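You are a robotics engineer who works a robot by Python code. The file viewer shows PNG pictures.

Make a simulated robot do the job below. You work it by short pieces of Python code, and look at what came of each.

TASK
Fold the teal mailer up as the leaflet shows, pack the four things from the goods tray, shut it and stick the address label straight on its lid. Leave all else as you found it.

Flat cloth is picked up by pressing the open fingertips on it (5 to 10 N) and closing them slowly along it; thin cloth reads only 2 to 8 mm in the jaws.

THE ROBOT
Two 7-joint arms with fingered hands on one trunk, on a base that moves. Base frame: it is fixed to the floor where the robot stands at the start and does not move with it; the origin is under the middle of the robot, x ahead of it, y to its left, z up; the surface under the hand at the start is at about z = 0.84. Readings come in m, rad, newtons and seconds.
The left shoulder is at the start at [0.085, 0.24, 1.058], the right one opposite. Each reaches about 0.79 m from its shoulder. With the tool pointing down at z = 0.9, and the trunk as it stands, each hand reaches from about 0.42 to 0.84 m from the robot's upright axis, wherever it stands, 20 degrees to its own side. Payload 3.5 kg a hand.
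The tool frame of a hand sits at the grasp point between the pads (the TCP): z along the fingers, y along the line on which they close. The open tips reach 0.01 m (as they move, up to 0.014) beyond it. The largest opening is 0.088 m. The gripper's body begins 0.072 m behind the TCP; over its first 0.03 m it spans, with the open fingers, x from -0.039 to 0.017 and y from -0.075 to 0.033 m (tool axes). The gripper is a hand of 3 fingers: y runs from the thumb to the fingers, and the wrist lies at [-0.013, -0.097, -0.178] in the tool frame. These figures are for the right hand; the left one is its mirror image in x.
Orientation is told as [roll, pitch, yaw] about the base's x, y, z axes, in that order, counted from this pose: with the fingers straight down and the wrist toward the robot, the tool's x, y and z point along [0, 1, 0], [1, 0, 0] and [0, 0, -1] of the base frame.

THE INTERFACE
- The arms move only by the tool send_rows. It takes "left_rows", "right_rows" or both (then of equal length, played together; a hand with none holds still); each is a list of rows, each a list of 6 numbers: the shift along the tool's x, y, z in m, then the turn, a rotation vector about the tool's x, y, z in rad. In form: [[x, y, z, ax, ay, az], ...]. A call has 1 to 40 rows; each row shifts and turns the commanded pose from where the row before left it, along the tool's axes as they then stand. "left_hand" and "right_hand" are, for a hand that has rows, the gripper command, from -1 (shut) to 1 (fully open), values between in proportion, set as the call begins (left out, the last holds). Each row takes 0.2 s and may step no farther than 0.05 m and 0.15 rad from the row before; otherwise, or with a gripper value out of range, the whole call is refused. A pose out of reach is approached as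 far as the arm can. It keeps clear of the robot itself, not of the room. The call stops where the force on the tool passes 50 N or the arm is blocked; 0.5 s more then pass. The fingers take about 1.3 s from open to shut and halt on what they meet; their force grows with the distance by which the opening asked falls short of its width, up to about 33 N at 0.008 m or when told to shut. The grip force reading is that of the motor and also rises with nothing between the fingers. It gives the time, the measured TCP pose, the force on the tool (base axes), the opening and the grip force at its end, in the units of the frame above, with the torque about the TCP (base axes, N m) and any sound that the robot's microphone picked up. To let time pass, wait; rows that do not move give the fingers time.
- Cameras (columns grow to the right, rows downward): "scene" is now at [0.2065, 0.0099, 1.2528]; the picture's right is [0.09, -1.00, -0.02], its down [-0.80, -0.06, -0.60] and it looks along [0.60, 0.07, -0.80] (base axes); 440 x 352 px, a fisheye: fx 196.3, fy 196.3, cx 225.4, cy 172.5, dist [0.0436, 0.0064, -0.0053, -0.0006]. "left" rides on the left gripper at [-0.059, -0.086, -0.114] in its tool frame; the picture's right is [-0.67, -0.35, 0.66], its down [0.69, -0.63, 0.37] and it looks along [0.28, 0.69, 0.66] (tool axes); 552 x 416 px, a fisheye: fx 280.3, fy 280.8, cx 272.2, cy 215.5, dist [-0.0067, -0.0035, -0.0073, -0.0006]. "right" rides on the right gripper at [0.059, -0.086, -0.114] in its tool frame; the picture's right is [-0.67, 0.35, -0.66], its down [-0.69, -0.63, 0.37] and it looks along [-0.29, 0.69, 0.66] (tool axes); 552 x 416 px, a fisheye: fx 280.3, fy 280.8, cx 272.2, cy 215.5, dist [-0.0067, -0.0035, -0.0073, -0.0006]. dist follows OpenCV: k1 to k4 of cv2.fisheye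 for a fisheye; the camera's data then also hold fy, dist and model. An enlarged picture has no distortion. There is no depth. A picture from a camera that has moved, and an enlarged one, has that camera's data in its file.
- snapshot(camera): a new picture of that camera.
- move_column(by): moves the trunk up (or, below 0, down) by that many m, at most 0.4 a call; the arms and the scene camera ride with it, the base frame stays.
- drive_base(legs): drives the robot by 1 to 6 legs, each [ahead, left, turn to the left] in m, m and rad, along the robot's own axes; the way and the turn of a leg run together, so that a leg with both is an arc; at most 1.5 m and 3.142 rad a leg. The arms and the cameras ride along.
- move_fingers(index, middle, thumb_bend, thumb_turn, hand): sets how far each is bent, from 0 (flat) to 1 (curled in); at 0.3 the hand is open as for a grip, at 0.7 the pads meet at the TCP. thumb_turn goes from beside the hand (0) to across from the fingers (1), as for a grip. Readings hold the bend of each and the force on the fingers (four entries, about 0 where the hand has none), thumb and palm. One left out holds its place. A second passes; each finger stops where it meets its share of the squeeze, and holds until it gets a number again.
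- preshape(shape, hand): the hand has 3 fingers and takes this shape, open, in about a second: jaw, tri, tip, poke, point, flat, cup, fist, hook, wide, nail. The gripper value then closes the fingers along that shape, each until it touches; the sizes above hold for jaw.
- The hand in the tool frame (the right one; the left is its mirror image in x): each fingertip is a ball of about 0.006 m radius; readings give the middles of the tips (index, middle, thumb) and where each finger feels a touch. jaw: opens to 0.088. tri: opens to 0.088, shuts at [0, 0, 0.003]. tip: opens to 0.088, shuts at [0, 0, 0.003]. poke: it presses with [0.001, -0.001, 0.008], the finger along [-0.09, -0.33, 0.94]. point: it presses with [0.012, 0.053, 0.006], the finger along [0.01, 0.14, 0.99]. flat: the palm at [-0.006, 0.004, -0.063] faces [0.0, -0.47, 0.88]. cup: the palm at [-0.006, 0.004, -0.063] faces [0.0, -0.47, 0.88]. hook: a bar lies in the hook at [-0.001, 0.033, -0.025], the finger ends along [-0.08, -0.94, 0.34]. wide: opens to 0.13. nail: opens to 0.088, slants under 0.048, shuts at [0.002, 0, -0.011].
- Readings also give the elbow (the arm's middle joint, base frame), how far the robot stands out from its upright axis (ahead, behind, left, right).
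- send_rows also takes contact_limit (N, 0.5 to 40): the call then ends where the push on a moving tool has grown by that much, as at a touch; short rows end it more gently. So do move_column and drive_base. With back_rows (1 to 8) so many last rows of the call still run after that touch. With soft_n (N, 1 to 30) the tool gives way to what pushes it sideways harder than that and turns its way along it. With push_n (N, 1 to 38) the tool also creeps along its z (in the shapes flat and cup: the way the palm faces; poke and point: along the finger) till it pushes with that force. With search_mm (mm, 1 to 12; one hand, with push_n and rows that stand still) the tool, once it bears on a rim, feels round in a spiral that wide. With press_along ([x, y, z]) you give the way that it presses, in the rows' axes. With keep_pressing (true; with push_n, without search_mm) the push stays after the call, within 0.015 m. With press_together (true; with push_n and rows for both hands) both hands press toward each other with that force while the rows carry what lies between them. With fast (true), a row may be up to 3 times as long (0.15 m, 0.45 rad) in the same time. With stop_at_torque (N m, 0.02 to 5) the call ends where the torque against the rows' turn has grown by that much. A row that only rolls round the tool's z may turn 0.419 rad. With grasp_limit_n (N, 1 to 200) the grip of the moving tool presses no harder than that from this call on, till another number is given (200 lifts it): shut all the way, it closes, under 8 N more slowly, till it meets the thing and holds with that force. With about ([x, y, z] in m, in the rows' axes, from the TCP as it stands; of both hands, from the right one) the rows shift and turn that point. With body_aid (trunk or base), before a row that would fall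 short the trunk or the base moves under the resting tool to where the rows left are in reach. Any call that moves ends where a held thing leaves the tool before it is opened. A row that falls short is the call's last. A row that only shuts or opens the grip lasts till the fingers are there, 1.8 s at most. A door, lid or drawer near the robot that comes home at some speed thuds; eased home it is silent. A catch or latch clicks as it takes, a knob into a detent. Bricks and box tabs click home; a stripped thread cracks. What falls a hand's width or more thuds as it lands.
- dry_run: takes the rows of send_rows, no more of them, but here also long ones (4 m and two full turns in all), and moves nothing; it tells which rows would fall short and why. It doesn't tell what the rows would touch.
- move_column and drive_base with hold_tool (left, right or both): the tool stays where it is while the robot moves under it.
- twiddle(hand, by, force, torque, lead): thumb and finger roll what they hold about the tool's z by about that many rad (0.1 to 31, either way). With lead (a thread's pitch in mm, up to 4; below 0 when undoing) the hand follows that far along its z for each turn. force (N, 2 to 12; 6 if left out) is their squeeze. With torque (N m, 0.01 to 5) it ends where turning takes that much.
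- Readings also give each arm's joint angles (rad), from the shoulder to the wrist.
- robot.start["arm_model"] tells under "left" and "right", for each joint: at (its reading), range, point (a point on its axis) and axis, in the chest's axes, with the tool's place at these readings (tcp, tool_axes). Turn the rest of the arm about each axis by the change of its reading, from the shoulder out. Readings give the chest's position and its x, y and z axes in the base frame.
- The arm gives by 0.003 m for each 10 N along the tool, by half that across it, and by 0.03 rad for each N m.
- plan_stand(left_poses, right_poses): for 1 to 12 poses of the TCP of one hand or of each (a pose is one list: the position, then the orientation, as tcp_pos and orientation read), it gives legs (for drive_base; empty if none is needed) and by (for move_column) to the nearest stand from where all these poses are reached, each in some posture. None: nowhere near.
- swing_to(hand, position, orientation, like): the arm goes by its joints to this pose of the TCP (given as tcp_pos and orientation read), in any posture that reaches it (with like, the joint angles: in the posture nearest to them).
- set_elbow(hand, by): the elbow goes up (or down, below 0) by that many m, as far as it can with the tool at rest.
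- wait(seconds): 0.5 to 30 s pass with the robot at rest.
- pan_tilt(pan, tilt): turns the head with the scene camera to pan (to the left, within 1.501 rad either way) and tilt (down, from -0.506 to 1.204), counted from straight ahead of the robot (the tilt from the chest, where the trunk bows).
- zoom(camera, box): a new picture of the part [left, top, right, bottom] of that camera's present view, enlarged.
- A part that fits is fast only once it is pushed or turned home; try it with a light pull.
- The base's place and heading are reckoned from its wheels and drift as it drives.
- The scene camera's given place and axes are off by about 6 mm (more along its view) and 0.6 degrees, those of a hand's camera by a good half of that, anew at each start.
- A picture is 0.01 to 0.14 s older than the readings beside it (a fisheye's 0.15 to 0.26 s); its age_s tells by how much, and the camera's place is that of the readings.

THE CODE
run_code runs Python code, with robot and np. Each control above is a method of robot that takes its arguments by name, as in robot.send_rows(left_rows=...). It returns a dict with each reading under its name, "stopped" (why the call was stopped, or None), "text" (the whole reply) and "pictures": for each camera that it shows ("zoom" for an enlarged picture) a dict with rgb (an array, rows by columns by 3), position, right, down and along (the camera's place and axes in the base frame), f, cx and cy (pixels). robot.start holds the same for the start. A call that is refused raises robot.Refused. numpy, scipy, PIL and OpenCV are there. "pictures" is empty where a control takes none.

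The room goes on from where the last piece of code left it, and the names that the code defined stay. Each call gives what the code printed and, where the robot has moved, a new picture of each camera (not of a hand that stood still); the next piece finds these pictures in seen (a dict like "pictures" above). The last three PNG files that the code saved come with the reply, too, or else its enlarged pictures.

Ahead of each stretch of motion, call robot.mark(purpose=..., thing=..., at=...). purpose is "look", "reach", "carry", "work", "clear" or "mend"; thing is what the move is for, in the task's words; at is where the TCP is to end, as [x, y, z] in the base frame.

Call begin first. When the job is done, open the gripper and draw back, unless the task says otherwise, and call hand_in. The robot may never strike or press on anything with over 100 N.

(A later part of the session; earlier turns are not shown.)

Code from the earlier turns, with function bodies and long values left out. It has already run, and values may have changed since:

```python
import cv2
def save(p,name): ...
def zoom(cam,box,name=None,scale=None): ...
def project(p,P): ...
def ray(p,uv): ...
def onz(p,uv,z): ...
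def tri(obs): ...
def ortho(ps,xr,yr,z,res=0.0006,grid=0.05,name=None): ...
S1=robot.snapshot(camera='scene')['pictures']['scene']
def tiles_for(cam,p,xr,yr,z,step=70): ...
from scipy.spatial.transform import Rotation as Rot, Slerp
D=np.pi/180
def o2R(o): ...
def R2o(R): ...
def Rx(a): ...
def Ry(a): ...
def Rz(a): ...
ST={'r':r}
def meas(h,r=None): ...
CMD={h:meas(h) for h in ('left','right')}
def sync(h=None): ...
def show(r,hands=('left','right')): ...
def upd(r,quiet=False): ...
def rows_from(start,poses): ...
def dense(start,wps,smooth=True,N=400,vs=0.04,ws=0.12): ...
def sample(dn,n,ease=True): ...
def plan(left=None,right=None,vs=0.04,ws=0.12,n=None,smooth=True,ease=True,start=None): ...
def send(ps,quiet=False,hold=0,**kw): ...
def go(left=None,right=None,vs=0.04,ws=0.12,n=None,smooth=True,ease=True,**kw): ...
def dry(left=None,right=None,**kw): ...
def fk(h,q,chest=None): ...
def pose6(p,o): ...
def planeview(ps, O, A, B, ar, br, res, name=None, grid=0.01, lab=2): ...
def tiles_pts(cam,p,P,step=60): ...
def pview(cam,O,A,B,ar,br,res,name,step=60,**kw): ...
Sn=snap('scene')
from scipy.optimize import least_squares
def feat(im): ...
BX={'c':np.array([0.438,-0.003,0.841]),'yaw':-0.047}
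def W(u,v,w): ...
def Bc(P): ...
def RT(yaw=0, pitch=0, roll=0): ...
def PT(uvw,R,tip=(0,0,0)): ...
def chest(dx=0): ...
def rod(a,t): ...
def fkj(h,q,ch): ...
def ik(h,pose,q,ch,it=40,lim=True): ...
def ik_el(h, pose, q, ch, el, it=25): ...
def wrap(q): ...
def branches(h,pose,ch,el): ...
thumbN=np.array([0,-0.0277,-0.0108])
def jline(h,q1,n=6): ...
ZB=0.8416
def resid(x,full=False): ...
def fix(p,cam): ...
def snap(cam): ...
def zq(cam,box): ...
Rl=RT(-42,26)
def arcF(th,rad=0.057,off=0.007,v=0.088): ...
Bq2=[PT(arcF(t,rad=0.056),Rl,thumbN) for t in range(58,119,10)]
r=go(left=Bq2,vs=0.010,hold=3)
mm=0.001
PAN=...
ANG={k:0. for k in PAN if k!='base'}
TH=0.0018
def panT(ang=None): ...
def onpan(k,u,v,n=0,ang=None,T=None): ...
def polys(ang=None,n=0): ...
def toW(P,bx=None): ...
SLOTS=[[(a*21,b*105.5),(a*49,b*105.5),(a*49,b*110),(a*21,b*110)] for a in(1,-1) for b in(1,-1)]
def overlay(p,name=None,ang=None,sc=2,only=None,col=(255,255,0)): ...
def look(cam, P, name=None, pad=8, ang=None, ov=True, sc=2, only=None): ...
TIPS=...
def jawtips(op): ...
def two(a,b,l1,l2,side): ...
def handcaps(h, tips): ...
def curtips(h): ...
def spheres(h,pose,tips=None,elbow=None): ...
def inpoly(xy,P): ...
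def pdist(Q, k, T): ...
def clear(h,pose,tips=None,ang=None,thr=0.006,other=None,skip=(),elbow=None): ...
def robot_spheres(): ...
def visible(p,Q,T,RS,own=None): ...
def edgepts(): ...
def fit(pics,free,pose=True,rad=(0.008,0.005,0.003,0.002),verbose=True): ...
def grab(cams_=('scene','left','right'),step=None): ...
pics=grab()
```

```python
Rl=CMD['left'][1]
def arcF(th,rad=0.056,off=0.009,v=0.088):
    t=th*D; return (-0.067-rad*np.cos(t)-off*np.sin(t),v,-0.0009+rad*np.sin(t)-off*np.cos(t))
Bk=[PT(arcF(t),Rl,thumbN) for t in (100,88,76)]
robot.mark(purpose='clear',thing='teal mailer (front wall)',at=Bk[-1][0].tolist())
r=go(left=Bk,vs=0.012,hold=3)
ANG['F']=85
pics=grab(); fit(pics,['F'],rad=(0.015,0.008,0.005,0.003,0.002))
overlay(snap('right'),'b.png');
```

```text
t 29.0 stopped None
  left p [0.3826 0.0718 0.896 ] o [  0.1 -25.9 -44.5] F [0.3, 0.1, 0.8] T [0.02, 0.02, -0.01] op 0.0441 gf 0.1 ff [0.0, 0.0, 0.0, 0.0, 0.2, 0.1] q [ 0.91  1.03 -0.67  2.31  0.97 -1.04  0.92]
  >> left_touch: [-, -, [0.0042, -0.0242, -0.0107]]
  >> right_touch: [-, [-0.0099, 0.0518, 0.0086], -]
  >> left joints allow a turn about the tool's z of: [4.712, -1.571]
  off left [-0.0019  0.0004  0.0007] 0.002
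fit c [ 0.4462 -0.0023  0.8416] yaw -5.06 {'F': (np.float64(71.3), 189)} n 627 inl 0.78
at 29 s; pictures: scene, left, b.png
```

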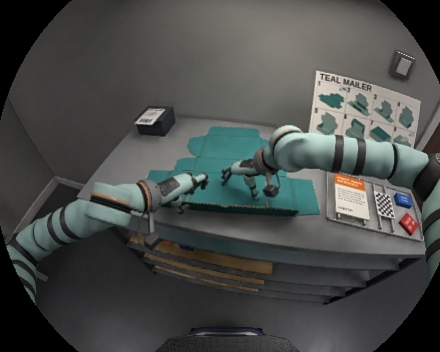

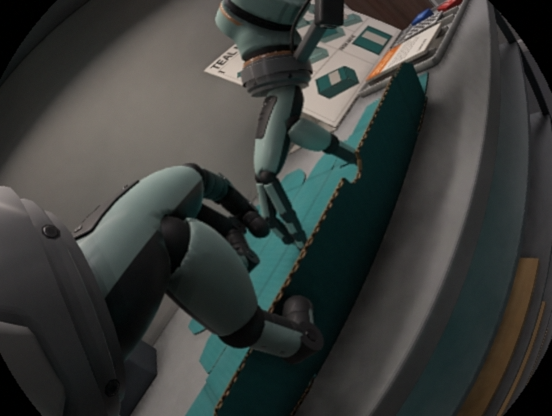

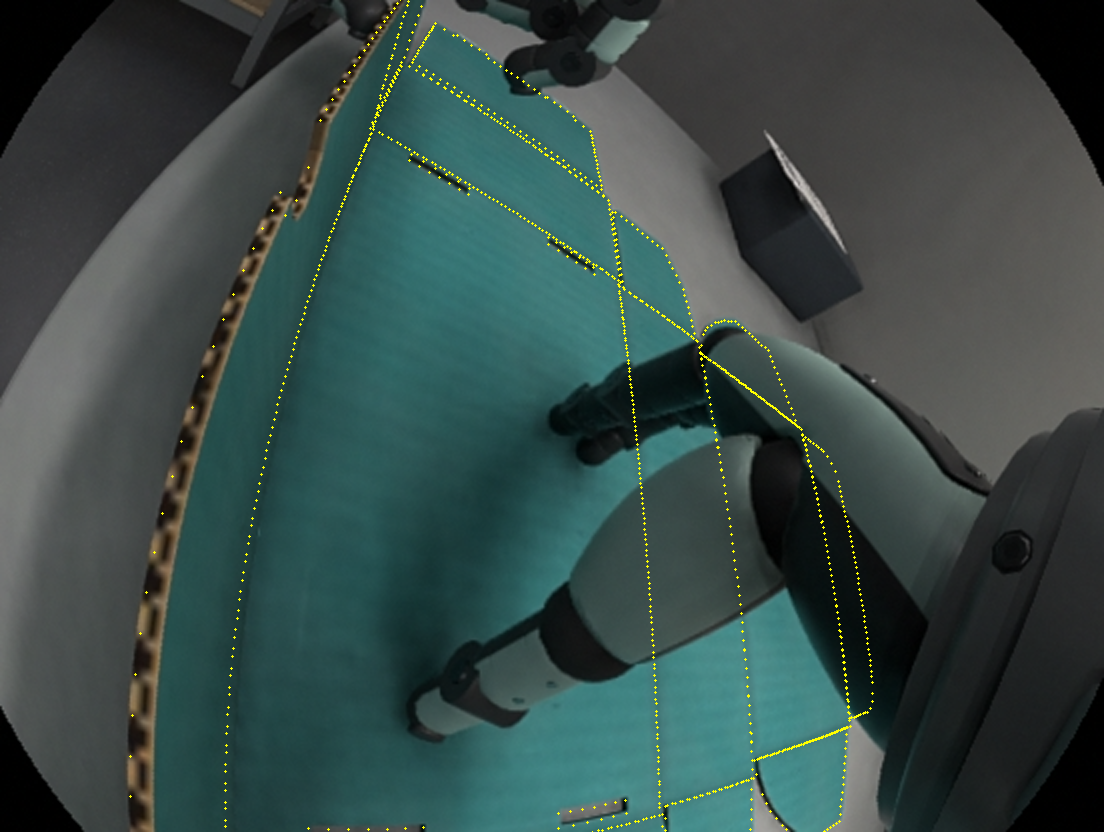

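```python
sync()
pr,Rr=meas('right'); mid=np.array([-0.0096,0.0501,0.0087]); cpt=pr+Rr@mid; print('contact',Bc(cpt))
Rr2=RT(93,0); piv=[(cpt-Rk@mid,Rk) for Rk in Slerp([0,1],Rot.from_matrix([Rr,Rr2]))(np.linspace(0,1,7)[1:]).as_matrix()]
ths=[76,88,100,112,122,132]; pits=[26,23,20,16,13,10]
Ov=[PT(arcF(t,rad=0.055,off=0.0065,v=0.085),RT(-40,pi_),thumbN) for t,pi_ in zip(ths,pits)]
oth=spheres('right',piv[-1])
for t,g in zip(ths,Ov): print(t,'L:',clear('left',g,ang={'F':t},other=oth),'| R:',clear('right',piv[-1],ang={'F':t},skip=('base',)))
t=dry(right=piv); t=dry(left=Ov)
```

```text
contact [0.0342 0.0113 0.0019]
76 L: thumb2/F -0 | R: middle3/table 4, index3/table 5, thumb2/table 5
88 L: thumb2/F -0 | R: middle3/table 4, index3/table 5, thumb2/table 5
100 L: thumb2/F -0 | R: middle3/table 4, index3/table 5, thumb2/table 5
112 L: thumb2/F -0 | R: middle3/table 4, index3/table 5, thumb2/table 5
122 L: thumb2/F 0 | R: middle3/table 4, index3/table 5, thumb2/table 5
132 L: thumb2/F 0 | R: middle3/table 4, index3/table 5, thumb2/table 5
dry: every row is in reach
right fingertips at the last pose, as now bent (base frame): [[0.464, 0.004, 0.84], [0.478, 0.004, 0.838], [0.466, -0.095, 0.843]]
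dry: every row is in reach
left fingertips at the last pose, as now bent (base frame): [[0.459, 0.046, 0.894], [0.439, 0.076, 0.918], [0.419, 0.086, 0.886]]
at 29 s; pictures: scene
```

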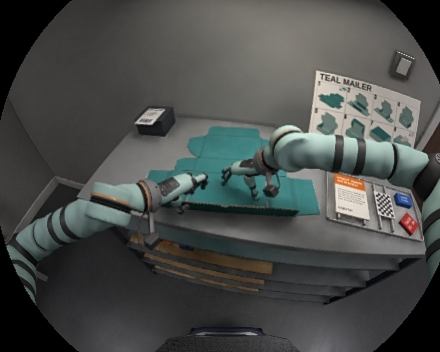

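```python
robot.mark(purpose='work',thing='teal mailer (hold its base)',at=piv[-1][0].tolist())
r=go(right=piv,push_n=14,keep_pressing=True)
pics=grab(); fit(pics,['F'])
Ov=[PT(arcF(t,rad=0.055,off=0.0065,v=0.085),RT(-40,pi_),thumbN) for t,pi_ in zip(ths,pits)]
Ov=[(p+np.array([0.002,0,0])*k/5,R) for k,(p,R) in enumerate(Ov)]
robot.mark(purpose='work',thing='teal mailer (fold front wall)',at=Ov[-1][0].tolist())
r=go(left=Ov[1:],vs=0.012,hold=3)
print(r['left_fingertips'])
ANG['F']=128; pics=grab(); fit(pics,['F'],rad=(0.012,0.008,0.005,0.003,0.002))
z1=look('scene',[(-0.07,0.2,0),(0.1,-0.2,0),(-0.07,-0.2,0),(0.15,0,0.0)],'a.png')
```

```text
t 30.7 stopped None
  right p [ 0.4681 -0.0453  0.8531] o [ 1.1  0.3 88. ] F [4.2, 0.5, 15.9] T [0.73, -0.23, -0.19] op 0.0875 gf 0.1 ff [0.0, 14.6, 0.0, 0.1, 0.0, 0.1] q [ 1.58  0.8  -1.23  1.36  2.29 -1.22 -0.44]
  >> left_touch: [-, -, [0.0032, -0.0243, -0.0112]]
  >> right_touch: [-, [-0.0107, 0.0506, 0.0104], -]
  >> right joints allow a turn about the tool's z of: [2.967, -1.047]
fit c [ 0.4477 -0.0027  0.8416] yaw -4.94 {'F': (np.float64(69.7), 177)} n 645 inl 0.77
t 33.1 stopped None
  left p [0.4421 0.0625 0.8797] o [ -0.3 -10.1 -44.6] F [-8.8, 0.1, 0.6] T [0.02, 0.02, 0.13] op 0.044 gf 0.0 ff [0.1, 0.1, 0.0, 0.1, 9.3, 0.1] q [ 1.22  0.93 -0.84  1.96  1.35 -1.2   0.8 ]
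  >> left_touch: [-, -, [0.0022, -0.0247, -0.0047]]
  >> right_touch: [-, [-0.0114, 0.0519, 0.0096], -]
  >> left joints allow a turn about the tool's z of: [2.269, -1.396]
  off left [-0.0007 -0.0019 -0.0004] 0.007
[[0.0003, 0.0278, -0.0102], [0.0069, -0.0032, -0.0396], [-0.0006, -0.0284, -0.0102]]
fit c [ 0.4467 -0.0028  0.8416] yaw -5.13 {'F': (np.float64(136.8), 193)} n 575 inl 0.78
at 33 s; pictures: scene, right, left, a.png
```

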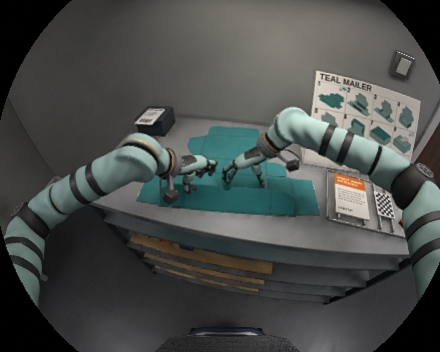

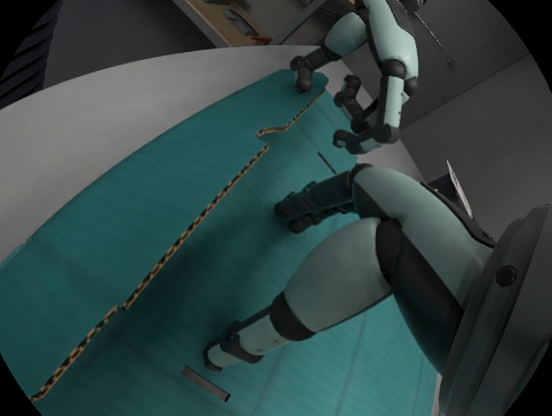

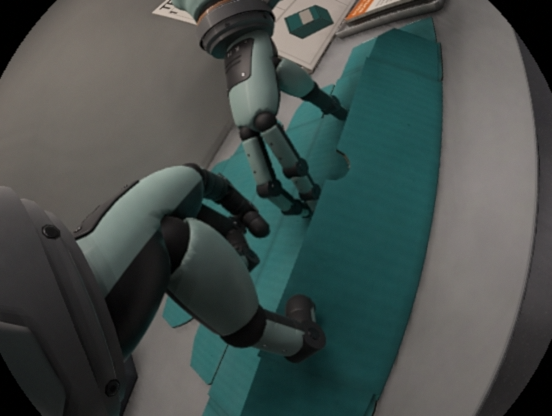

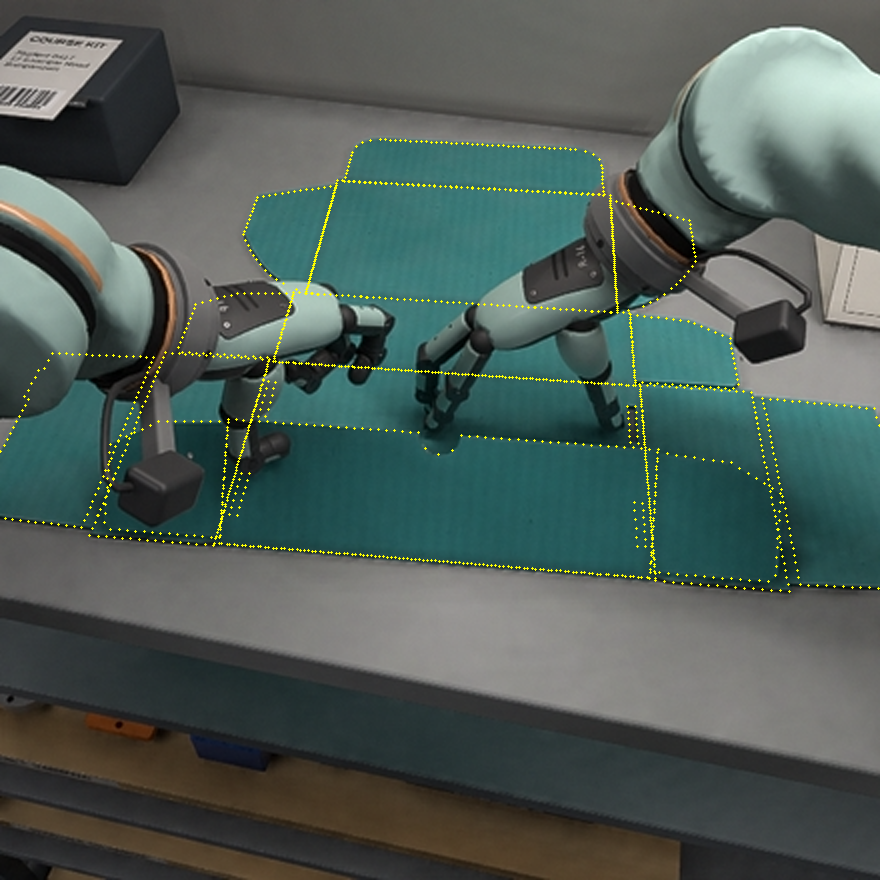

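```python
sync('left')
Bk=[PT(arcF(t,rad=0.055,off=0.009,v=0.085),RT(-40,10),thumbN) for t in (120,102,84)]
pre=PT((-0.069,0.035,0.06),RT(0,-5))
path=Bk+[pre]
ps=plan(left=path,vs=0.02)
for g in ps['left'][3:]: print(clear('left',g,ang={'F':93},other=spheres('right',meas('right'))),end=' | ')
t=dry(left=path,vs=0.02)
if 'short' not in t:
    robot.mark(purpose='reach',thing='teal mailer (front wall)',at=pre[0].tolist())
    r=send(ps)
    ANG['F']=93; pics=grab(); fit(pics,['F'],rad=(0.012,0.008,0.005,0.003,0.002))
    z1=look('scene',[(-0.07,0.2,0),(0.1,-0.2,0),(-0.07,-0.2,0),(0.15,0,0.0)],'a.png')
```

```text
middle2/F 4, middle3/F 5 | middle2/F 5, middle3/F 6 | middle2/F 6 |  |  |  |  | dry: every row is in reach
left fingertips at the last pose, as now bent (base frame): [[0.412, 0.037, 0.909], [0.384, 0.047, 0.941], [0.355, 0.041, 0.915]]
t 35.7 stopped None
  left p [0.3857 0.0387 0.9018] o [ 0.3  4.7 -5.5] F [0.8, -0.8, 0.1] T [-0.03, -0.01, -0.02] op 0.043 gf 0.0 ff [0.0, 0.0, 0.1, 0.0, 0.1, 0.0] q [ 1.6   0.8  -1.12  2.06  1.66 -1.98  2.1 ]
  >> right_touch: [-, [-0.0114, 0.0519, 0.0097], -]
  >> left joints allow a turn about the tool's z of: [2.443, -1.396]
  off left [0.0046 0.0004 0.0002] 0.01
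fit c [ 0.4468 -0.0015  0.8416] yaw -5.04 {'F': (np.float64(92.2), 164)} n 585 inl 0.71
at 36 s; pictures: scene, left, a.png
```

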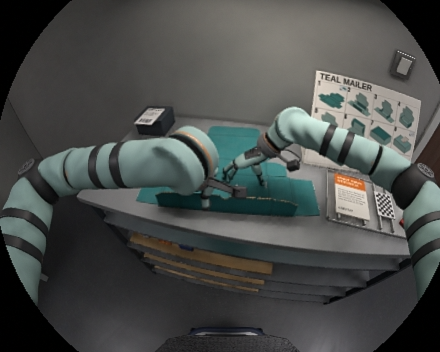

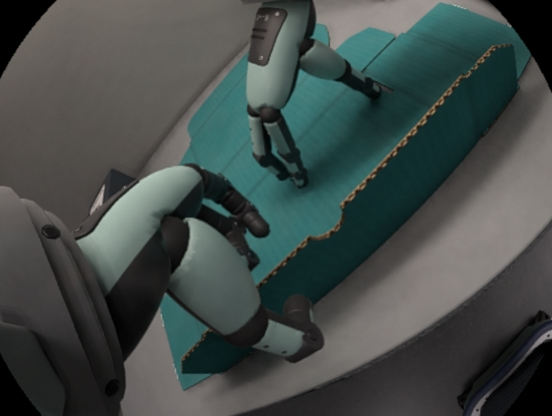

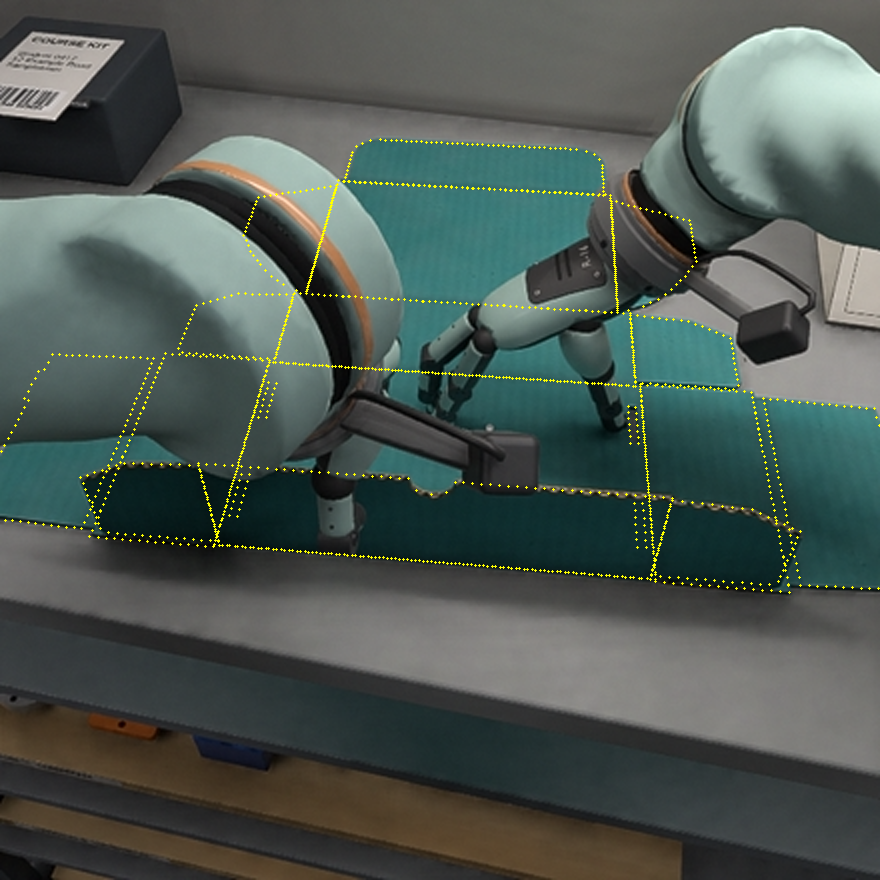

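```python
BX0={'c':BX['c'].copy(),'yaw':BX['yaw']}
BXT={'c':np.array([0.3605,0.035,ZB]),'yaw':-11.2*D}
fdir=np.array([0,0.88,0.47]);fdir/=np.linalg.norm(fdir)
def RF(yaw,incl,roll,h='right'):
    # flat hand: fingers along the yaw direction, dipping by incl; roll 0 palm down, 90 handshake, 180 palm up
    return RT(yaw,28.1-incl)@Rot.from_rotvec(fdir*roll*D*(1 if h=='right' else -1)).as_matrix()
print('palm normal',RF(90,0,90)@np.array([0,-0.47,0.88]),'fingers',RF(90,0,90)@fdir)
sync()
pr,Rr=meas('right')
stage=(np.array([0.46,-0.2,1.0]),RF(85,35,45))
path=[(pr+[0,-0.015,0.05],Rr),stage]
t=dry(right=path)
ps=plan(right=path)
for g in ps['right']: print(clear('right',g,other=spheres('left',meas('left'))),end=' | ')
print(fkj('right',ik('right',stage,ST['r']['right_joint angles'],chest())[0],chest())[2][5])
```

```text
palm normal [-0.9938  0.0877 -0.    ] fingers [ 0.0879  0.9961 -0.0001]
dry: every row is in reach
right fingertips at the last pose, as now bent (base frame): [[0.479, -0.153, 0.986], [0.488, -0.159, 0.977], [0.436, -0.239, 1.009]]
 |  |  |  |  |  |  |  |  |  | [ 0.529  -0.3124  1.1542]
at 36 s; pictures: scene
```

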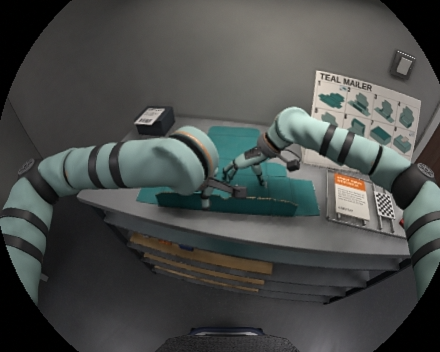

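```python
S1f=fix(S1,'scene'); Snf=fix(Sn,'scene')
im=cv2.resize(Snf['rgb'][55:200,285:440],None,fx=6,fy=6,interpolation=cv2.INTER_CUBIC); save(im,'a.png')
BL=onz(S1f,(332/2-.25,370/2-.25),0.84); BR=onz(S1f,(548/2-.25,314/2-.25),0.84); print(BL,BR)
e=(BR-BL)/np.linalg.norm(BR-BL)
for uv,B in (((299/2,157/2),BL),((537/2,156/2),BR)):
    o,d=ray(S1f,uv); s=((B-o)@e)/(d@e); print('top',o+s*d)
print(onz(S1f,(302/2,297/2),0.84))
```

```text
[ 0.5599 -0.251   0.84  ] [ 0.4723 -0.6735  0.84  ]
top [ 0.7097 -0.2821  1.1061]
top [ 0.6198 -0.7041  1.1073]
[ 0.7465 -0.2919  0.84  ]
at 36 s; pictures: a.png
```

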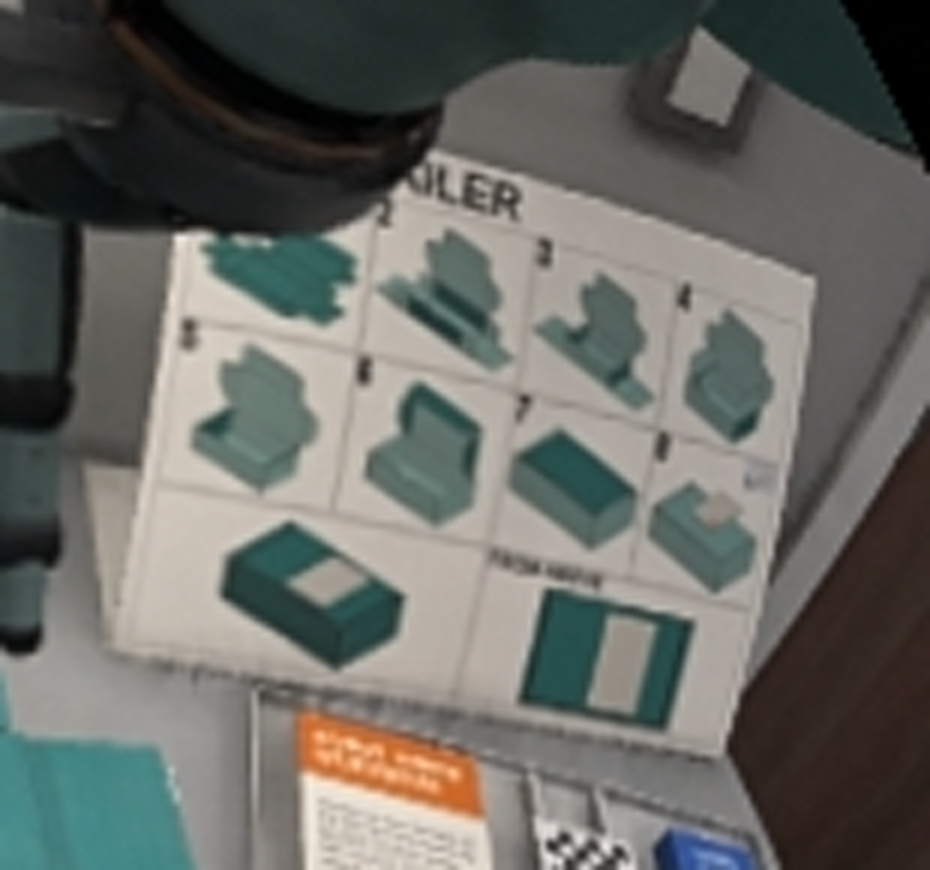

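```python
LEAF=np.array([[0.5599,-0.251,0.84],[0.4723,-0.6735,0.84],[0.6198,-0.7041,1.1073],[0.7097,-0.2821,1.1061]])
TRAY=np.array([[0.333,-0.255],[0.518,-0.322],[0.40,-0.648],[0.222,-0.58]])
def quadd(S,Q):
    a=Q[1]-Q[0]; b=Q[3]-Q[0]; d=S[:,:3]-Q[0]
    s=np.clip(d@a/(a@a),0,1); t=np.clip(d@b/(b@b),0,1)
    return np.linalg.norm(d-s[:,None]*a-t[:,None]*b,axis=1)-S[:,3]
_clear0=clear
def clear(h,pose,tips=None,ang=None,thr=0.006,other=None,skip=(),elbow=None):
    s=_clear0(h,pose,tips,ang,thr,other,skip,elbow)
    S,nm=spheres(h,pose,tips,elbow)
    for k,Q,tt in (('LEAFLET',LEAF,0.02),('TRAY',np.c_[TRAY,np.full(4,0.862)],0.012)):
        if k in skip: continue
        d=quadd(S,Q)
        if d.min()<tt: s+=' %s/%s %.0f'%(nm[d.argmin()],k,d.min()*1000)
    return s
stage=(np.array([0.44,-0.2,0.99]),RF(85,35,45))
robot.mark(purpose='reach',thing='teal mailer (back wall)',at=stage[0].tolist())
r=go(right=[(pr+[0,-0.015,0.05],Rr),stage])
r=upd(robot.preshape(shape='flat',hand='right'),True); sync()
print(r['right_fingertips'],r['right_bend'])
r=upd(robot.preshape(shape='jaw',hand='left'),True); sync()
pics=grab(); fit(pics,['F'])
g=PT((-0.0655,0.03,0.047),RT(0,-3))
robot.mark(purpose='reach',thing='teal mailer (front wall)',at=g[0].tolist())
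r=go(left=[g],n=3,hold=6,left_hand=-1,grasp_limit_n=14)
p,R=meas('right')
_=pview('scene',p,R@fdir,R[:,0],(-0.2,0.12),(-0.1,0.12),0.0003,'a.png',step=30)
```

```text
t 38.2 stopped None
  right p [ 0.4413 -0.2004  0.9868] o [36.2 14.6 60.4] F [-0.6, 0.4, 0.0] T [0.01, 0.01, 0.0] op 0.0879 gf 0.2 ff [0.0, 0.0, 0.1, 0.0, 0.1, 0.1] q [ 1.59  1.05 -0.97  1.18  2.87 -2.03  0.48]
  >> right joints allow a turn about the tool's z of: [1.92, 0.0]
  off right [ 0.0013 -0.0004 -0.0032] 0.023
[[0.0092, 0.0766, -0.0154], [-0.0091, 0.0861, -0.0129], [0.0398, 0.0425, -0.037]] [0.03, 0.03, 0.33, 0.18]
fit c [ 0.4461 -0.0024  0.8416] yaw -5.06 {'F': (np.float64(92.6), 175)} n 850 inl 0.73
t 43.3 stopped None
  left p [0.3823 0.033  0.8904] o [ 0.   3.2 -5. ] F [-0.2, 1.2, 0.3] T [-0.02, -0.03, -0.02] op 0.0008 gf 0.9 ff [0.7, 0.1, 0.1, 0.0, 0.9, 0.1] q [ 1.59  0.78 -1.14  2.08  1.6  -1.98  2.14]
  >> left_touch: [[-0.0049, -0.0009, 0.0037], -, [0.0, -0.0053, 0.0019]]
  >> left joints allow a turn about the tool's z of: [2.443, -1.396]
  off left [-0.0012 -0.0002  0.0018] 0.003
at 43 s; pictures: scene, right, left, a.png
```

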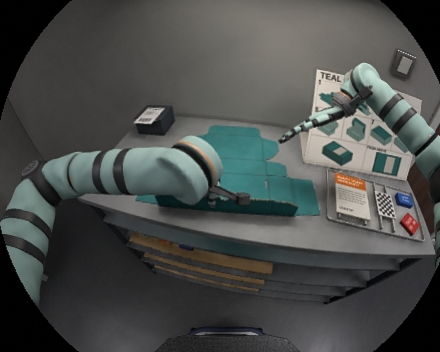

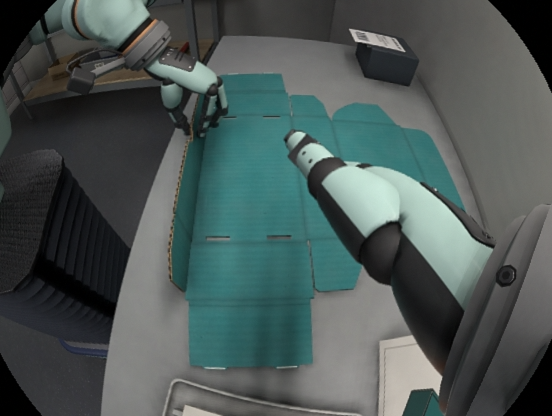

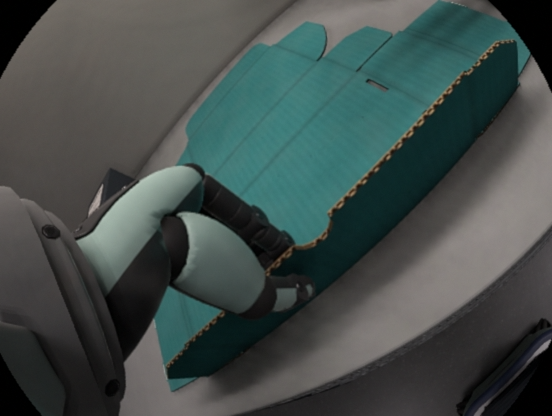

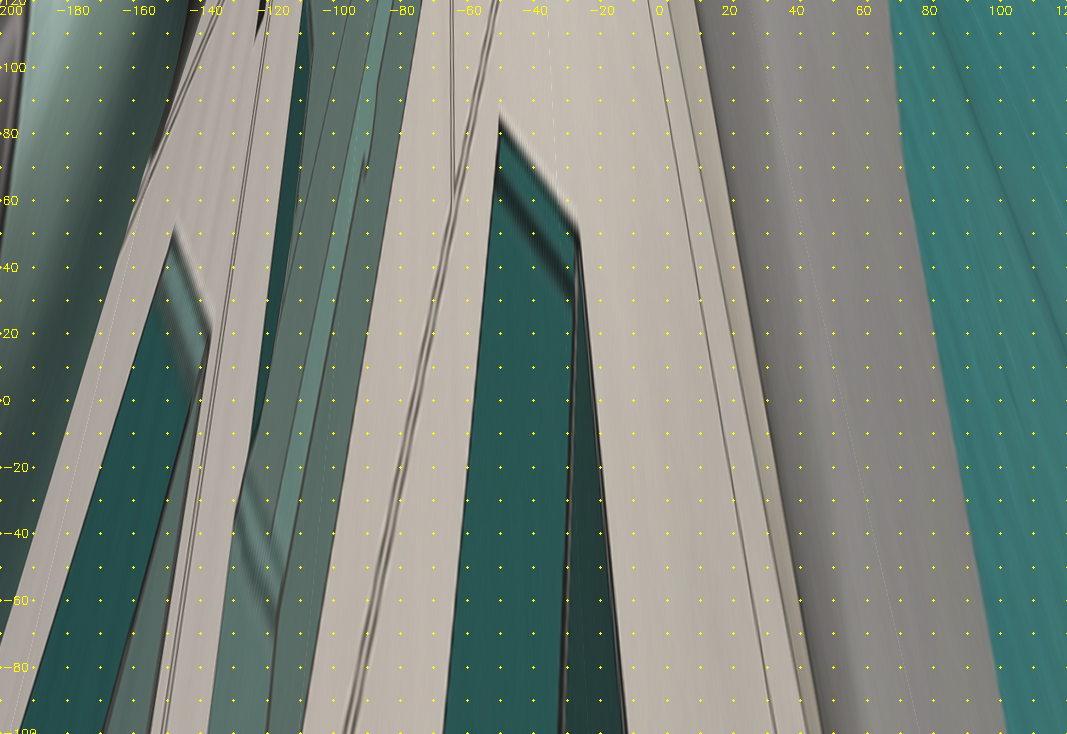

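```python
TIPS['flat']=[[0.0092,0.0766,-0.0154],[-0.0091,0.0861,-0.0129],[0.0398,0.0425,-0.037]]
_hc0=handcaps
def handcaps(h,tips):
    C=_hc0(h,tips); t=np.array(tips,float)
    if t[2][0]>0.02:   # thumb aside
        S=np.array([-1,1,1]) if h=='left' else np.ones(3); b=np.array([0.006,-0.025,-0.08]); mcp=np.array([0.03,0.0,-0.063]); ip=mcp+(t[2]-mcp)*0.65
        C=[c for c in C if not c[0].startswith('thumb')]+[('thumb0',(b*.75+mcp*.25)*S,(b*.3+mcp*.7)*S,0.0145),('thumb1',mcp*S,ip*S,0.008),('thumb2',ip*S,t[2]*S,0.0065)]
    return C
BX.update(BXT)
tipF=np.array(TIPS['flat'][0])
ch=chest(); qn=np.array(ST['r']['right_joint angles']); print(qn,ST['r']['right_elbow'])
for yaw,incl,roll in ((90,22,90),(80,22,90),(70,22,90),(80,22,60),(80,22,30),(90,22,0),(80,22,120)):
    for pt in ((0.128,-0.15,0.025),(0.128,-0.095,0.025),(0.075,-0.095,0.06),(0.03,-0.095,0.05)):
        g=PT(pt,RF(yaw,incl,roll),tipF); out=[]
        for el in ([0.1,-0.6,1.2],[0.1,-0.6,1.0],[0.2,-0.4,0.9]):
            q,e=ik_el('right',g,qn,ch,np.array(el)); P=fkj('right',q,ch)[2]; out.append('%s e%.3f z%.2f'%(np.round(q[3:],2),e,P[3][2]))
        print(yaw,incl,roll,pt,np.round(P[5],2),out)
BX.update(BX0)
```

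```text
[ 1.593  1.052 -0.974  1.175  2.868 -2.032  0.485] [0.2421, -0.4064, 1.0872]
90 22 90 (0.128, -0.15, 0.025) [ 0.47 -0.37  0.93] ['[ 1.24  3.59 -1.56  0.17] e0.000 z1.07', '[ 1.23  3.14 -1.67  0.53] e0.000 z0.99', '[ 1.22  2.76 -2.1   1.03] e0.000 z0.90']
90 22 90 (0.128, -0.095, 0.025) [ 0.49 -0.31  0.93] ['[ 1.24  3.54 -1.44  0.18] e0.000 z1.06', '[ 1.24  3.07 -1.55  0.54] e0.000 z0.99', '[ 1.22  2.71 -1.87  0.93] e0.000 z0.91']
90 22 90 (0.075, -0.095, 0.06) [ 0.43 -0.3   0.97] ['[ 1.6   3.46 -1.23  0.14] e0.000 z1.10', '[ 1.59  2.97 -1.37  0.62] e0.000 z1.00', '[ 1.57  2.64 -1.79  1.11] e0.000 z0.89']
90 22 90 (0.03, -0.095, 0.05) [ 0.39 -0.29  0.96] ['[ 1.8   3.41 -1.07  0.06] e0.000 z1.10', '[ 1.79  2.9  -1.22  0.59] e0.000 z0.99', '[ 1.77  2.59 -1.65  1.08] e0.000 z0.88']
80 22 90 (0.128, -0.15, 0.025) [ 0.43 -0.37  0.93] ['[ 1.47  3.56 -1.24  0.04] e0.000 z1.08', '[ 1.46  3.02 -1.34  0.49] e0.000 z0.99', '[ 1.44  2.58 -1.8   1.02] e0.000 z0.88']
80 22 90 (0.128, -0.095, 0.025) [ 0.45 -0.31  0.93] ['[ 1.48  3.51 -1.1   0.05] e0.000 z1.07', '[ 1.47  2.94 -1.21  0.51] e0.000 z0.99', '[ 1.46  2.53 -1.57  0.94] e0.000 z0.90']
80 22 90 (0.075, -0.095, 0.06) [ 0.39 -0.3   0.97] ['[ 1.79  3.45 -0.92  0.03] e0.000 z1.11', '[ 1.78  2.83 -1.06  0.62] e0.000 z1.00', '[ 1.76  2.45 -1.53  1.14] e0.000 z0.88']
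80 22 90 (0.03, -0.095, 0.05) [ 0.35 -0.29  0.96] ['[ 1.97  3.42 -0.78 -0.08] e0.000 z1.11', '[ 1.96  2.75 -0.93  0.6 ] e0.000 z1.00', '[ 1.94  2.4  -1.39  1.11] e0.000 z0.88']
70 22 90 (0.128, -0.15, 0.025) [ 0.4  -0.36  0.93] ['[ 1.67  3.58 -0.94 -0.1 ] e0.000 z1.09', '[ 1.66  2.91 -1.02  0.47] e0.000 z1.00', '[ 1.64  2.4  -1.51  1.04] e0.000 z0.87']
70 22 90 (0.128, -0.095, 0.025) [ 0.41 -0.3   0.93] ['[ 1.68  3.53 -0.79 -0.1 ] e0.000 z1.08', '[ 1.67  2.8  -0.88  0.52] e0.000 z0.99', '[ 1.66  2.34 -1.28  0.99] e0.000 z0.89']
70 22 90 (0.075, -0.095, 0.06) [ 0.35 -0.29  0.97] ['[ 1.96  3.5  -0.63 -0.13] e0.000 z1.11', '[ 1.95  2.64 -0.77  0.69] e0.000 z1.00', '[ 1.93  2.24 -1.28  1.21] e0.000 z0.88']
70 22 90 (0.03, -0.095, 0.05) [ 0.31 -0.28  0.96] ['[ 2.13  3.55 -0.5  -0.31] e0.000 z1.11', '[ 2.12  2.53 -0.64  0.7 ] e0.000 z1.00', '[ 2.1   2.17 -1.13  1.2 ] e0.000 z0.88']
80 22 60 (0.128, -0.15, 0.025) [ 0.44 -0.35  0.96] ['[ 1.49  3.26 -1.13 -0.26] e0.000 z1.09', '[ 1.48  2.76 -1.35  0.21] e0.000 z1.00', '[ 1.47  2.41 -1.93  0.71] e0.000 z0.89']
80 22 60 (0.128, -0.095, 0.025) [ 0.45 -0.3   0.96] ['[ 1.49  3.19 -1.01 -0.2 ] e0.000 z1.09', '[ 1.49  2.68 -1.24  0.26] e0.000 z1.00', '[ 1.47  2.34 -1.71  0.65] e0.000 z0.90']
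80 22 60 (0.075, -0.095, 0.06) [ 0.4  -0.29  1.  ] ['[ 1.79  3.09 -0.86 -0.14] e0.000 z1.12', '[ 1.78  2.57 -1.15  0.42] e0.000 z1.01', '[ 1.77  2.31 -1.73  0.87] e0.000 z0.89']
80 22 60 (0.03, -0.095, 0.05) [ 0.36 -0.28  0.99] ['[ 1.98  3.02 -0.71 -0.18] e0.000 z1.12', '[ 1.97  2.47 -1.03  0.46] e0.000 z1.00', '[ 1.95  2.26 -1.62  0.89] e0.000 z0.88']
80 22 30 (0.128, -0.15, 0.025) [ 0.43 -0.34  0.99] ['[ 1.59  2.93 -0.92 -0.55] e0.000 z1.11', '[ 1.58  2.46 -1.26 -0.07] e0.000 z1.01', '[ 1.56  2.18 -1.93  0.34] e0.000 z0.89']
80 22 30 (0.128, -0.095, 0.025) [ 0.44 -0.28  0.99] ['[ 1.58  2.84 -0.83 -0.45] e0.000 z1.10', '[ 1.58  2.36 -1.18  0.01] e0.000 z1.00', '[ 1.56  2.11 -1.72  0.33] e0.000 z0.90']
80 22 30 (0.075, -0.095, 0.06) [ 0.39 -0.27  1.03] ['[ 1.87  2.7  -0.74 -0.29] e0.000 z1.13', '[ 1.85  2.28 -1.16  0.22] e0.000 z1.01', '[ 1.84  2.13 -1.81  0.57] e0.000 z0.89']
80 22 30 (0.03, -0.095, 0.05) [ 0.35 -0.27  1.02] ['[ 2.05  2.54 -0.6  -0.21] e0.000 z1.13', '[ 2.04  2.17 -1.08  0.3 ] e0.000 z1.01', '[ 2.02  2.08 -1.73  0.62] e0.000 z0.88']
90 22 0 (0.128, -0.15, 0.025) [ 0.44 -0.33  1.01] ['[ 1.57  2.78 -0.87 -1.02] e0.000 z1.12', '[ 1.56  2.32 -1.26 -0.57] e0.000 z1.01', '[ 1.54  2.07 -1.92 -0.23] e0.000 z0.90']
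90 22 0 (0.128, -0.095, 0.025) [ 0.45 -0.27  1.01] ['[ 1.56  2.67 -0.81 -0.89] e0.000 z1.11', '[ 1.55  2.23 -1.19 -0.48] e0.000 z1.01', '[ 1.53  2.   -1.74 -0.22] e0.000 z0.91']
90 22 0 (0.075, -0.095, 0.06) [ 0.4  -0.26  1.04] ['[ 1.83  2.51 -0.74 -0.69] e0.000 z1.13', '[ 1.82  2.16 -1.2  -0.27] e0.000 z1.02', '[ 1.8   2.03 -1.86  0.03] e0.000 z0.90']
90 22 0 (0.03, -0.095, 0.05) [ 0.36 -0.25  1.03] ['[ 2.03  2.32 -0.62 -0.56] e0.000 z1.14', '[ 2.01  2.05 -1.14 -0.16] e0.000 z1.01', '[ 2.   2.  -1.8  0.1] e0.000 z0.89']
80 22 120 (0.128, -0.15, 0.025) [ 0.41 -0.37  0.91] ['[ 1.53  3.82 -1.24  0.31] e0.000 z1.07', '[ 1.52  3.24 -1.22  0.74] e0.000 z0.99', '[ 1.5   2.7  -1.54  1.29] e0.000 z0.88']
80 22 120 (0.128, -0.095, 0.025) [ 0.42 -0.31  0.91] ['[ 1.54  3.79 -1.09  0.28] e0.000 z1.06', '[ 1.54  3.17 -1.07  0.73] e0.000 z0.98', '[ 1.52  2.68 -1.31  1.19] e0.000 z0.89']
80 22 120 (0.075, -0.095, 0.06) [ 0.37 -0.3   0.94] ['[ 1.85  3.77 -0.92  0.19] e0.000 z1.10', '[ 1.84  3.06 -0.9   0.79] e0.000 z0.99', '[ 1.82  2.54 -1.23  1.37] e0.000 z0.88']
80 22 120 (0.03, -0.095, 0.05) [ 0.33 -0.3   0.93] ['[ 2.02  3.81 -0.8   0.02] e0.000 z1.10', '[ 2.01  3.03 -0.77  0.71] e0.000 z0.99', '[ 1.99  2.51 -1.07  1.29] e0.000 z0.89']
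at 43 s; pictures: none, as the robot has not moved
```

```python
ANG.update({'_tilt':0.,'_lift':0.,'_roll':0.})
def panT(ang=None):
    ang={**ANG,**(ang or {})}; Rb=Ry(ang['_tilt']*D)@Rx(ang['_roll']*D); h=np.array([-0.067,0,-TH])
    T={'base':(Rb,h-Rb@h+[0,0,ang['_lift']*mm])}
    for k,(par,hp,od,_) in PAN.items():
        if par is None: continue
        ax=np.cross([od[0],od[1],0],[0,0,1.]); E=rod(ax,ang[k]*D); h=np.array([hp[0]*mm,hp[1]*mm,-TH/2])
        R,t=T[par]; T[k]=(R@E,t+R@(h-E@h))
    return T
BX.update(BXT)
lifted={'_lift':95,'_tilt':17.5,'B':4,'lid':4}
print({k:onpan(k,u,v,ang=lifted) for k,u,v in (('tuck',322,0),('B',132,-111),('B',67,-111),('F',-114,30))})
for yaw,incl,roll in ((82,15,65),(82,12,55)):
  for v in (-0.2,-0.17,-0.14,-0.11,-0.09):
    g=PT((0.122,v,0.024),RF(yaw,incl,roll),tipF); print(yaw,incl,roll,v,clear('right',g,ang=lifted,thr=0.008))
def arcB(th,rad=0.057,off=0.007,v=-0.09):
    t=th*D; return (0.067+rad*np.cos(t)+off*np.sin(t),v,-0.0009+rad*np.sin(t)-off*np.cos(t))
for th in (32,50,70,90,110,125,135):
    g=PT(arcB(th),RF(np.interp(th,[30,90,135],[82,88,88]),np.interp(th,[30,90,135],[15,22,30]),np.interp(th,[30,135],[65,45])),tipF)
    q,e=ik_el('right',g,qn,ch,np.array([0.1,-0.6,1.0]))
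    print(th,clear('right',g,ang={'B':th}),np.round(q[3:],2))
tipM=np.array(TIPS['flat'][1])*[-1,1,1]
for yaw,incl,u,v in ((-90,22,0.005,0.05),(-82,20,0.012,0.05),(-82,16,0.012,0.03),(-80,25,0.012,0.06)):
    g=PT((u,v,0.006),RF(yaw,incl,0,'left'),tipM)
    print(yaw,incl,u,v,[clear('left',g,TIPS['flat'],ang={'B':th},skip=('base',)) for th in (120,135)])
BX.update(BX0)
```

```text
{'tuck': array([0.3117, 0.    , 0.0072]), 'B': array([ 0.0611, -0.111 ,  0.0538]), 'F': array([-0.0505,  0.03  ,  0.1382])}
82 15 65 -0.2 middle3/table 3, middle2/table 8 palm/TRAY 7
82 15 65 -0.17 middle3/table 3, middle2/table 8 flange/TRAY 8
82 15 65 -0.14 middle3/table 3, index2/eBR 6, index3/eBR 7, middle2/table 8 flange/TRAY 8
82 15 65 -0.11 index2/dR -1, index1/dR 0, index3/dR 1, middle3/table 3, index2/eBR 4, index2/B 5, index3/B 5
82 15 65 -0.09 index1/dR -8, index2/dR -7, index2/lid -2, index3/lid 1, index2/B 2, middle3/table 3, index3/dR 3
82 12 55 -0.2 middle3/table 6 flange/TRAY 7
82 12 55 -0.17 middle3/table 6 flange/TRAY 7
82 12 55 -0.14 index2/eBR 5, index3/eBR 5, thumb2/eBR 6, middle3/table 6 flange/TRAY 7
82 12 55 -0.11 index2/dR -2, index3/dR 1, index1/dR 1, index2/eBR 3, index1/eBR 4, index2/B 4, index3/eBR 4
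82 12 55 -0.09 index1/dR -8, index2/dR -8, index2/lid -3, index2/B 0, index3/lid 1, middle1/dR 2, index1/B 2
32 index1/dR -6, index2/dR -4, index2/lid -2, index2/B -1, index3/lid -1, index3/B -1, index2/eBR 1 [ 1.45  2.85 -1.21  0.09]
50 index1/dR -3, index2/dR 0, index3/B 0, index2/lid 1, index2/B 1, index3/lid 1, index3/dR 4 [ 1.5   2.78 -1.26  0.17]
70 index3/B 1, index3/lid 3, index2/lid 4, index2/B 4, index1/dR 5, index2/dR 5, thumb2/dR 6 [ 1.58  2.71 -1.3   0.23]
90 thumb1/dR -6, thumb2/dR -5, index3/B 1, index3/lid 4, thumb2/lid 5 [ 1.65  2.64 -1.33  0.28]
110 index3/B 1, thumb2/dR 2, thumb1/dR 3, index3/lid 4 [ 1.76  2.54 -1.33  0.37]
125 index3/B 1, index3/lid 4 [ 1.83  2.46 -1.34  0.43]
135 index3/B 1, middle3/B 3, index3/lid 5 [ 1.87  2.41 -1.35  0.46]
-90 22 0.005 0.05 ['middle3/table 2, palm/dL 2, index3/table 3', 'palm/dL -14, middle1/dL -5, middle1/lid -0, middle3/table 2, index3/table 3, middle1/B 4']
-82 20 0.012 0.05 ['middle3/table 2, index3/table 3', 'palm/dL -12, middle1/dL -2, middle3/table 2, middle1/lid 3, index3/table 3, middle1/B 5']
-82 16 0.012 0.03 ['middle3/table 2, index3/table 2, flange/dL 6', 'palm/dL -11, palm/lid -4, middle3/table 2, middle1/lid 2, index3/table 2, flange/dL 2, middle1/dL 3']
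-80 25 0.012 0.06 ['middle3/table 2, index3/table 4', 'palm/dL -14, middle1/dL -5, middle3/table 2, middle1/lid 3, index3/table 4, middle1/B 6']
at 43 s; pictures: none, as the robot has not moved
```

```python
r=upd(robot.wait(seconds=0.5)); sync()
pl,Rl=meas('left'); Rrel=Rz(BX0['yaw']).T@Rl; print(Bc(pl))
def LP(ang,bx,pitch):
    Tb=panT(ang)['base']; loc=Tb[0]@pinchloc+Tb[1]
    return (toW(loc,bx),Rz(bx['yaw'])@Ry(-pitch*D)@Rrel)
pinchloc=Bc(pl)
def bxi(s): return {'c':BX0['c']*(1-s)+BXT['c']*s,'yaw':BX0['yaw']*(1-s)+BXT['yaw']*s}
path=[LP({'_lift':95*a,'_tilt':17.5*a},bxi(s),-14*a) for a,s in ((0.2,0.1),(0.5,0.45),(0.8,0.85),(1,1))]
down=[LP({'_lift':45,'_tilt':4},BXT,-5),LP({'_lift':-5,'_tilt':-10.5},BXT,-2)]
print([p for p,R in path+down])
t=dry(left=path+down,vs=0.02)
```

```text
t 43.8 stopped None
  left p [0.3824 0.0331 0.8901] o [ 0.   3.2 -5. ] F [0.4, -0.1, 0.3] T [-0.02, -0.02, 0.01] op 0.0001 gf 14.0 ff [10.0, 1.7, 0.0, 0.1, 11.4, 0.0] q [ 1.59  0.78 -1.14  2.08  1.6  -1.98  2.14]
  right p [ 0.4414 -0.1999  0.9866] o [36.2 14.6 60.4] F [0.5, 0.9, 0.0] T [0.0, 0.0, 0.01] op 0.0002 gf 0.1 ff [0.0, 0.0, 0.0, 0.1, 0.0, 0.0] q [ 1.59  1.05 -0.97  1.18  2.87 -2.03  0.48]
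  >> left_touch: [[-0.0041, -0.0013, 0.0044], [0.0092, -0.0016, 0.0028], [-0.0009, -0.0037, 0.0019]]
[-0.0672  0.0288  0.0485]
[array([0.3772, 0.0371, 0.909 ]), array([0.3529, 0.0516, 0.937 ]), array([0.3245, 0.0677, 0.9647]), array([0.315 , 0.0734, 0.9828]), array([0.3036, 0.0757, 0.935 ]), array([0.2912, 0.0781, 0.8842])]
dry: every row is in reach
left fingertips at the last pose, as now bent (base frame): [[0.292, 0.074, 0.88], [0.297, 0.087, 0.881], [0.283, 0.08, 0.882]]
at 44 s; pictures: scene
```

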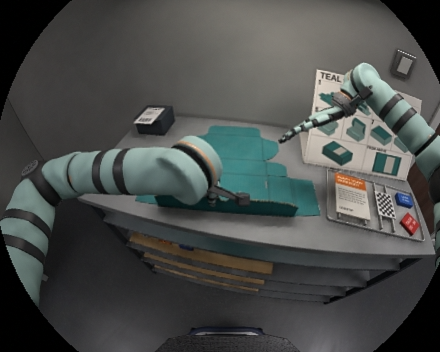

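```python
robot.mark(purpose='carry',thing='teal mailer',at=path[-1][0].tolist())
r=go(left=path,vs=0.015,hold=2)
BX.update({'c':BXT['c'].copy(),'yaw':BXT['yaw']}); ANG.update(lifted)
pics=grab(); fit(pics,['F','B','lid','_tilt','_lift','_roll','oL','oR'],rad=(0.02,0.012,0.008,0.005,0.003,0.002))
overlay(snap('right'),'b.png'); overlay(snap('left'),'c.png')
z1=look('scene',[(-0.07,0.26,0.1),(0.3,-0.2,0),(-0.07,-0.26,0.1),(0.33,0,0.0)],'a.png')
```

```text
t 46.6 stopped None
  left p [0.3156 0.0725 0.9826] o [ -0.2  17.2 -11.2] F [-0.4, -0.7, -0.5] T [-0.03, -0.01, 0.06] op 0.0001 gf 14.0 ff [11.5, 2.9, 0.1, 0.0, 14.1, 0.1] q [ 1.8   0.99 -1.03  2.16  2.2  -2.03  2.05]
  >> left_touch: [[-0.006, -0.0013, 0.0026], [0.01, -0.0013, 0.0022], [-0.001, -0.0054, 0.0017]]
  >> left joints allow a turn about the tool's z of: [1.745, -1.222]
fit c [0.3562 0.0317 0.8416] yaw -16.09 {'F': (np.float64(87.8), 195), 'B': (np.float64(0.9), 0), 'lid': (np.float64(2.3), 0), '_tilt': (np.float64(15.6), 0), '_lift': (np.float64(95.3), 0), '_roll': (np.float64(-0.4), 0), 'oL': (np.float64(0.6), 44), 'oR': (np.float64(0.1), 63)} n 1027 inl 0.84
at 47 s; pictures: scene, left, b.png, c.png, a.png
```

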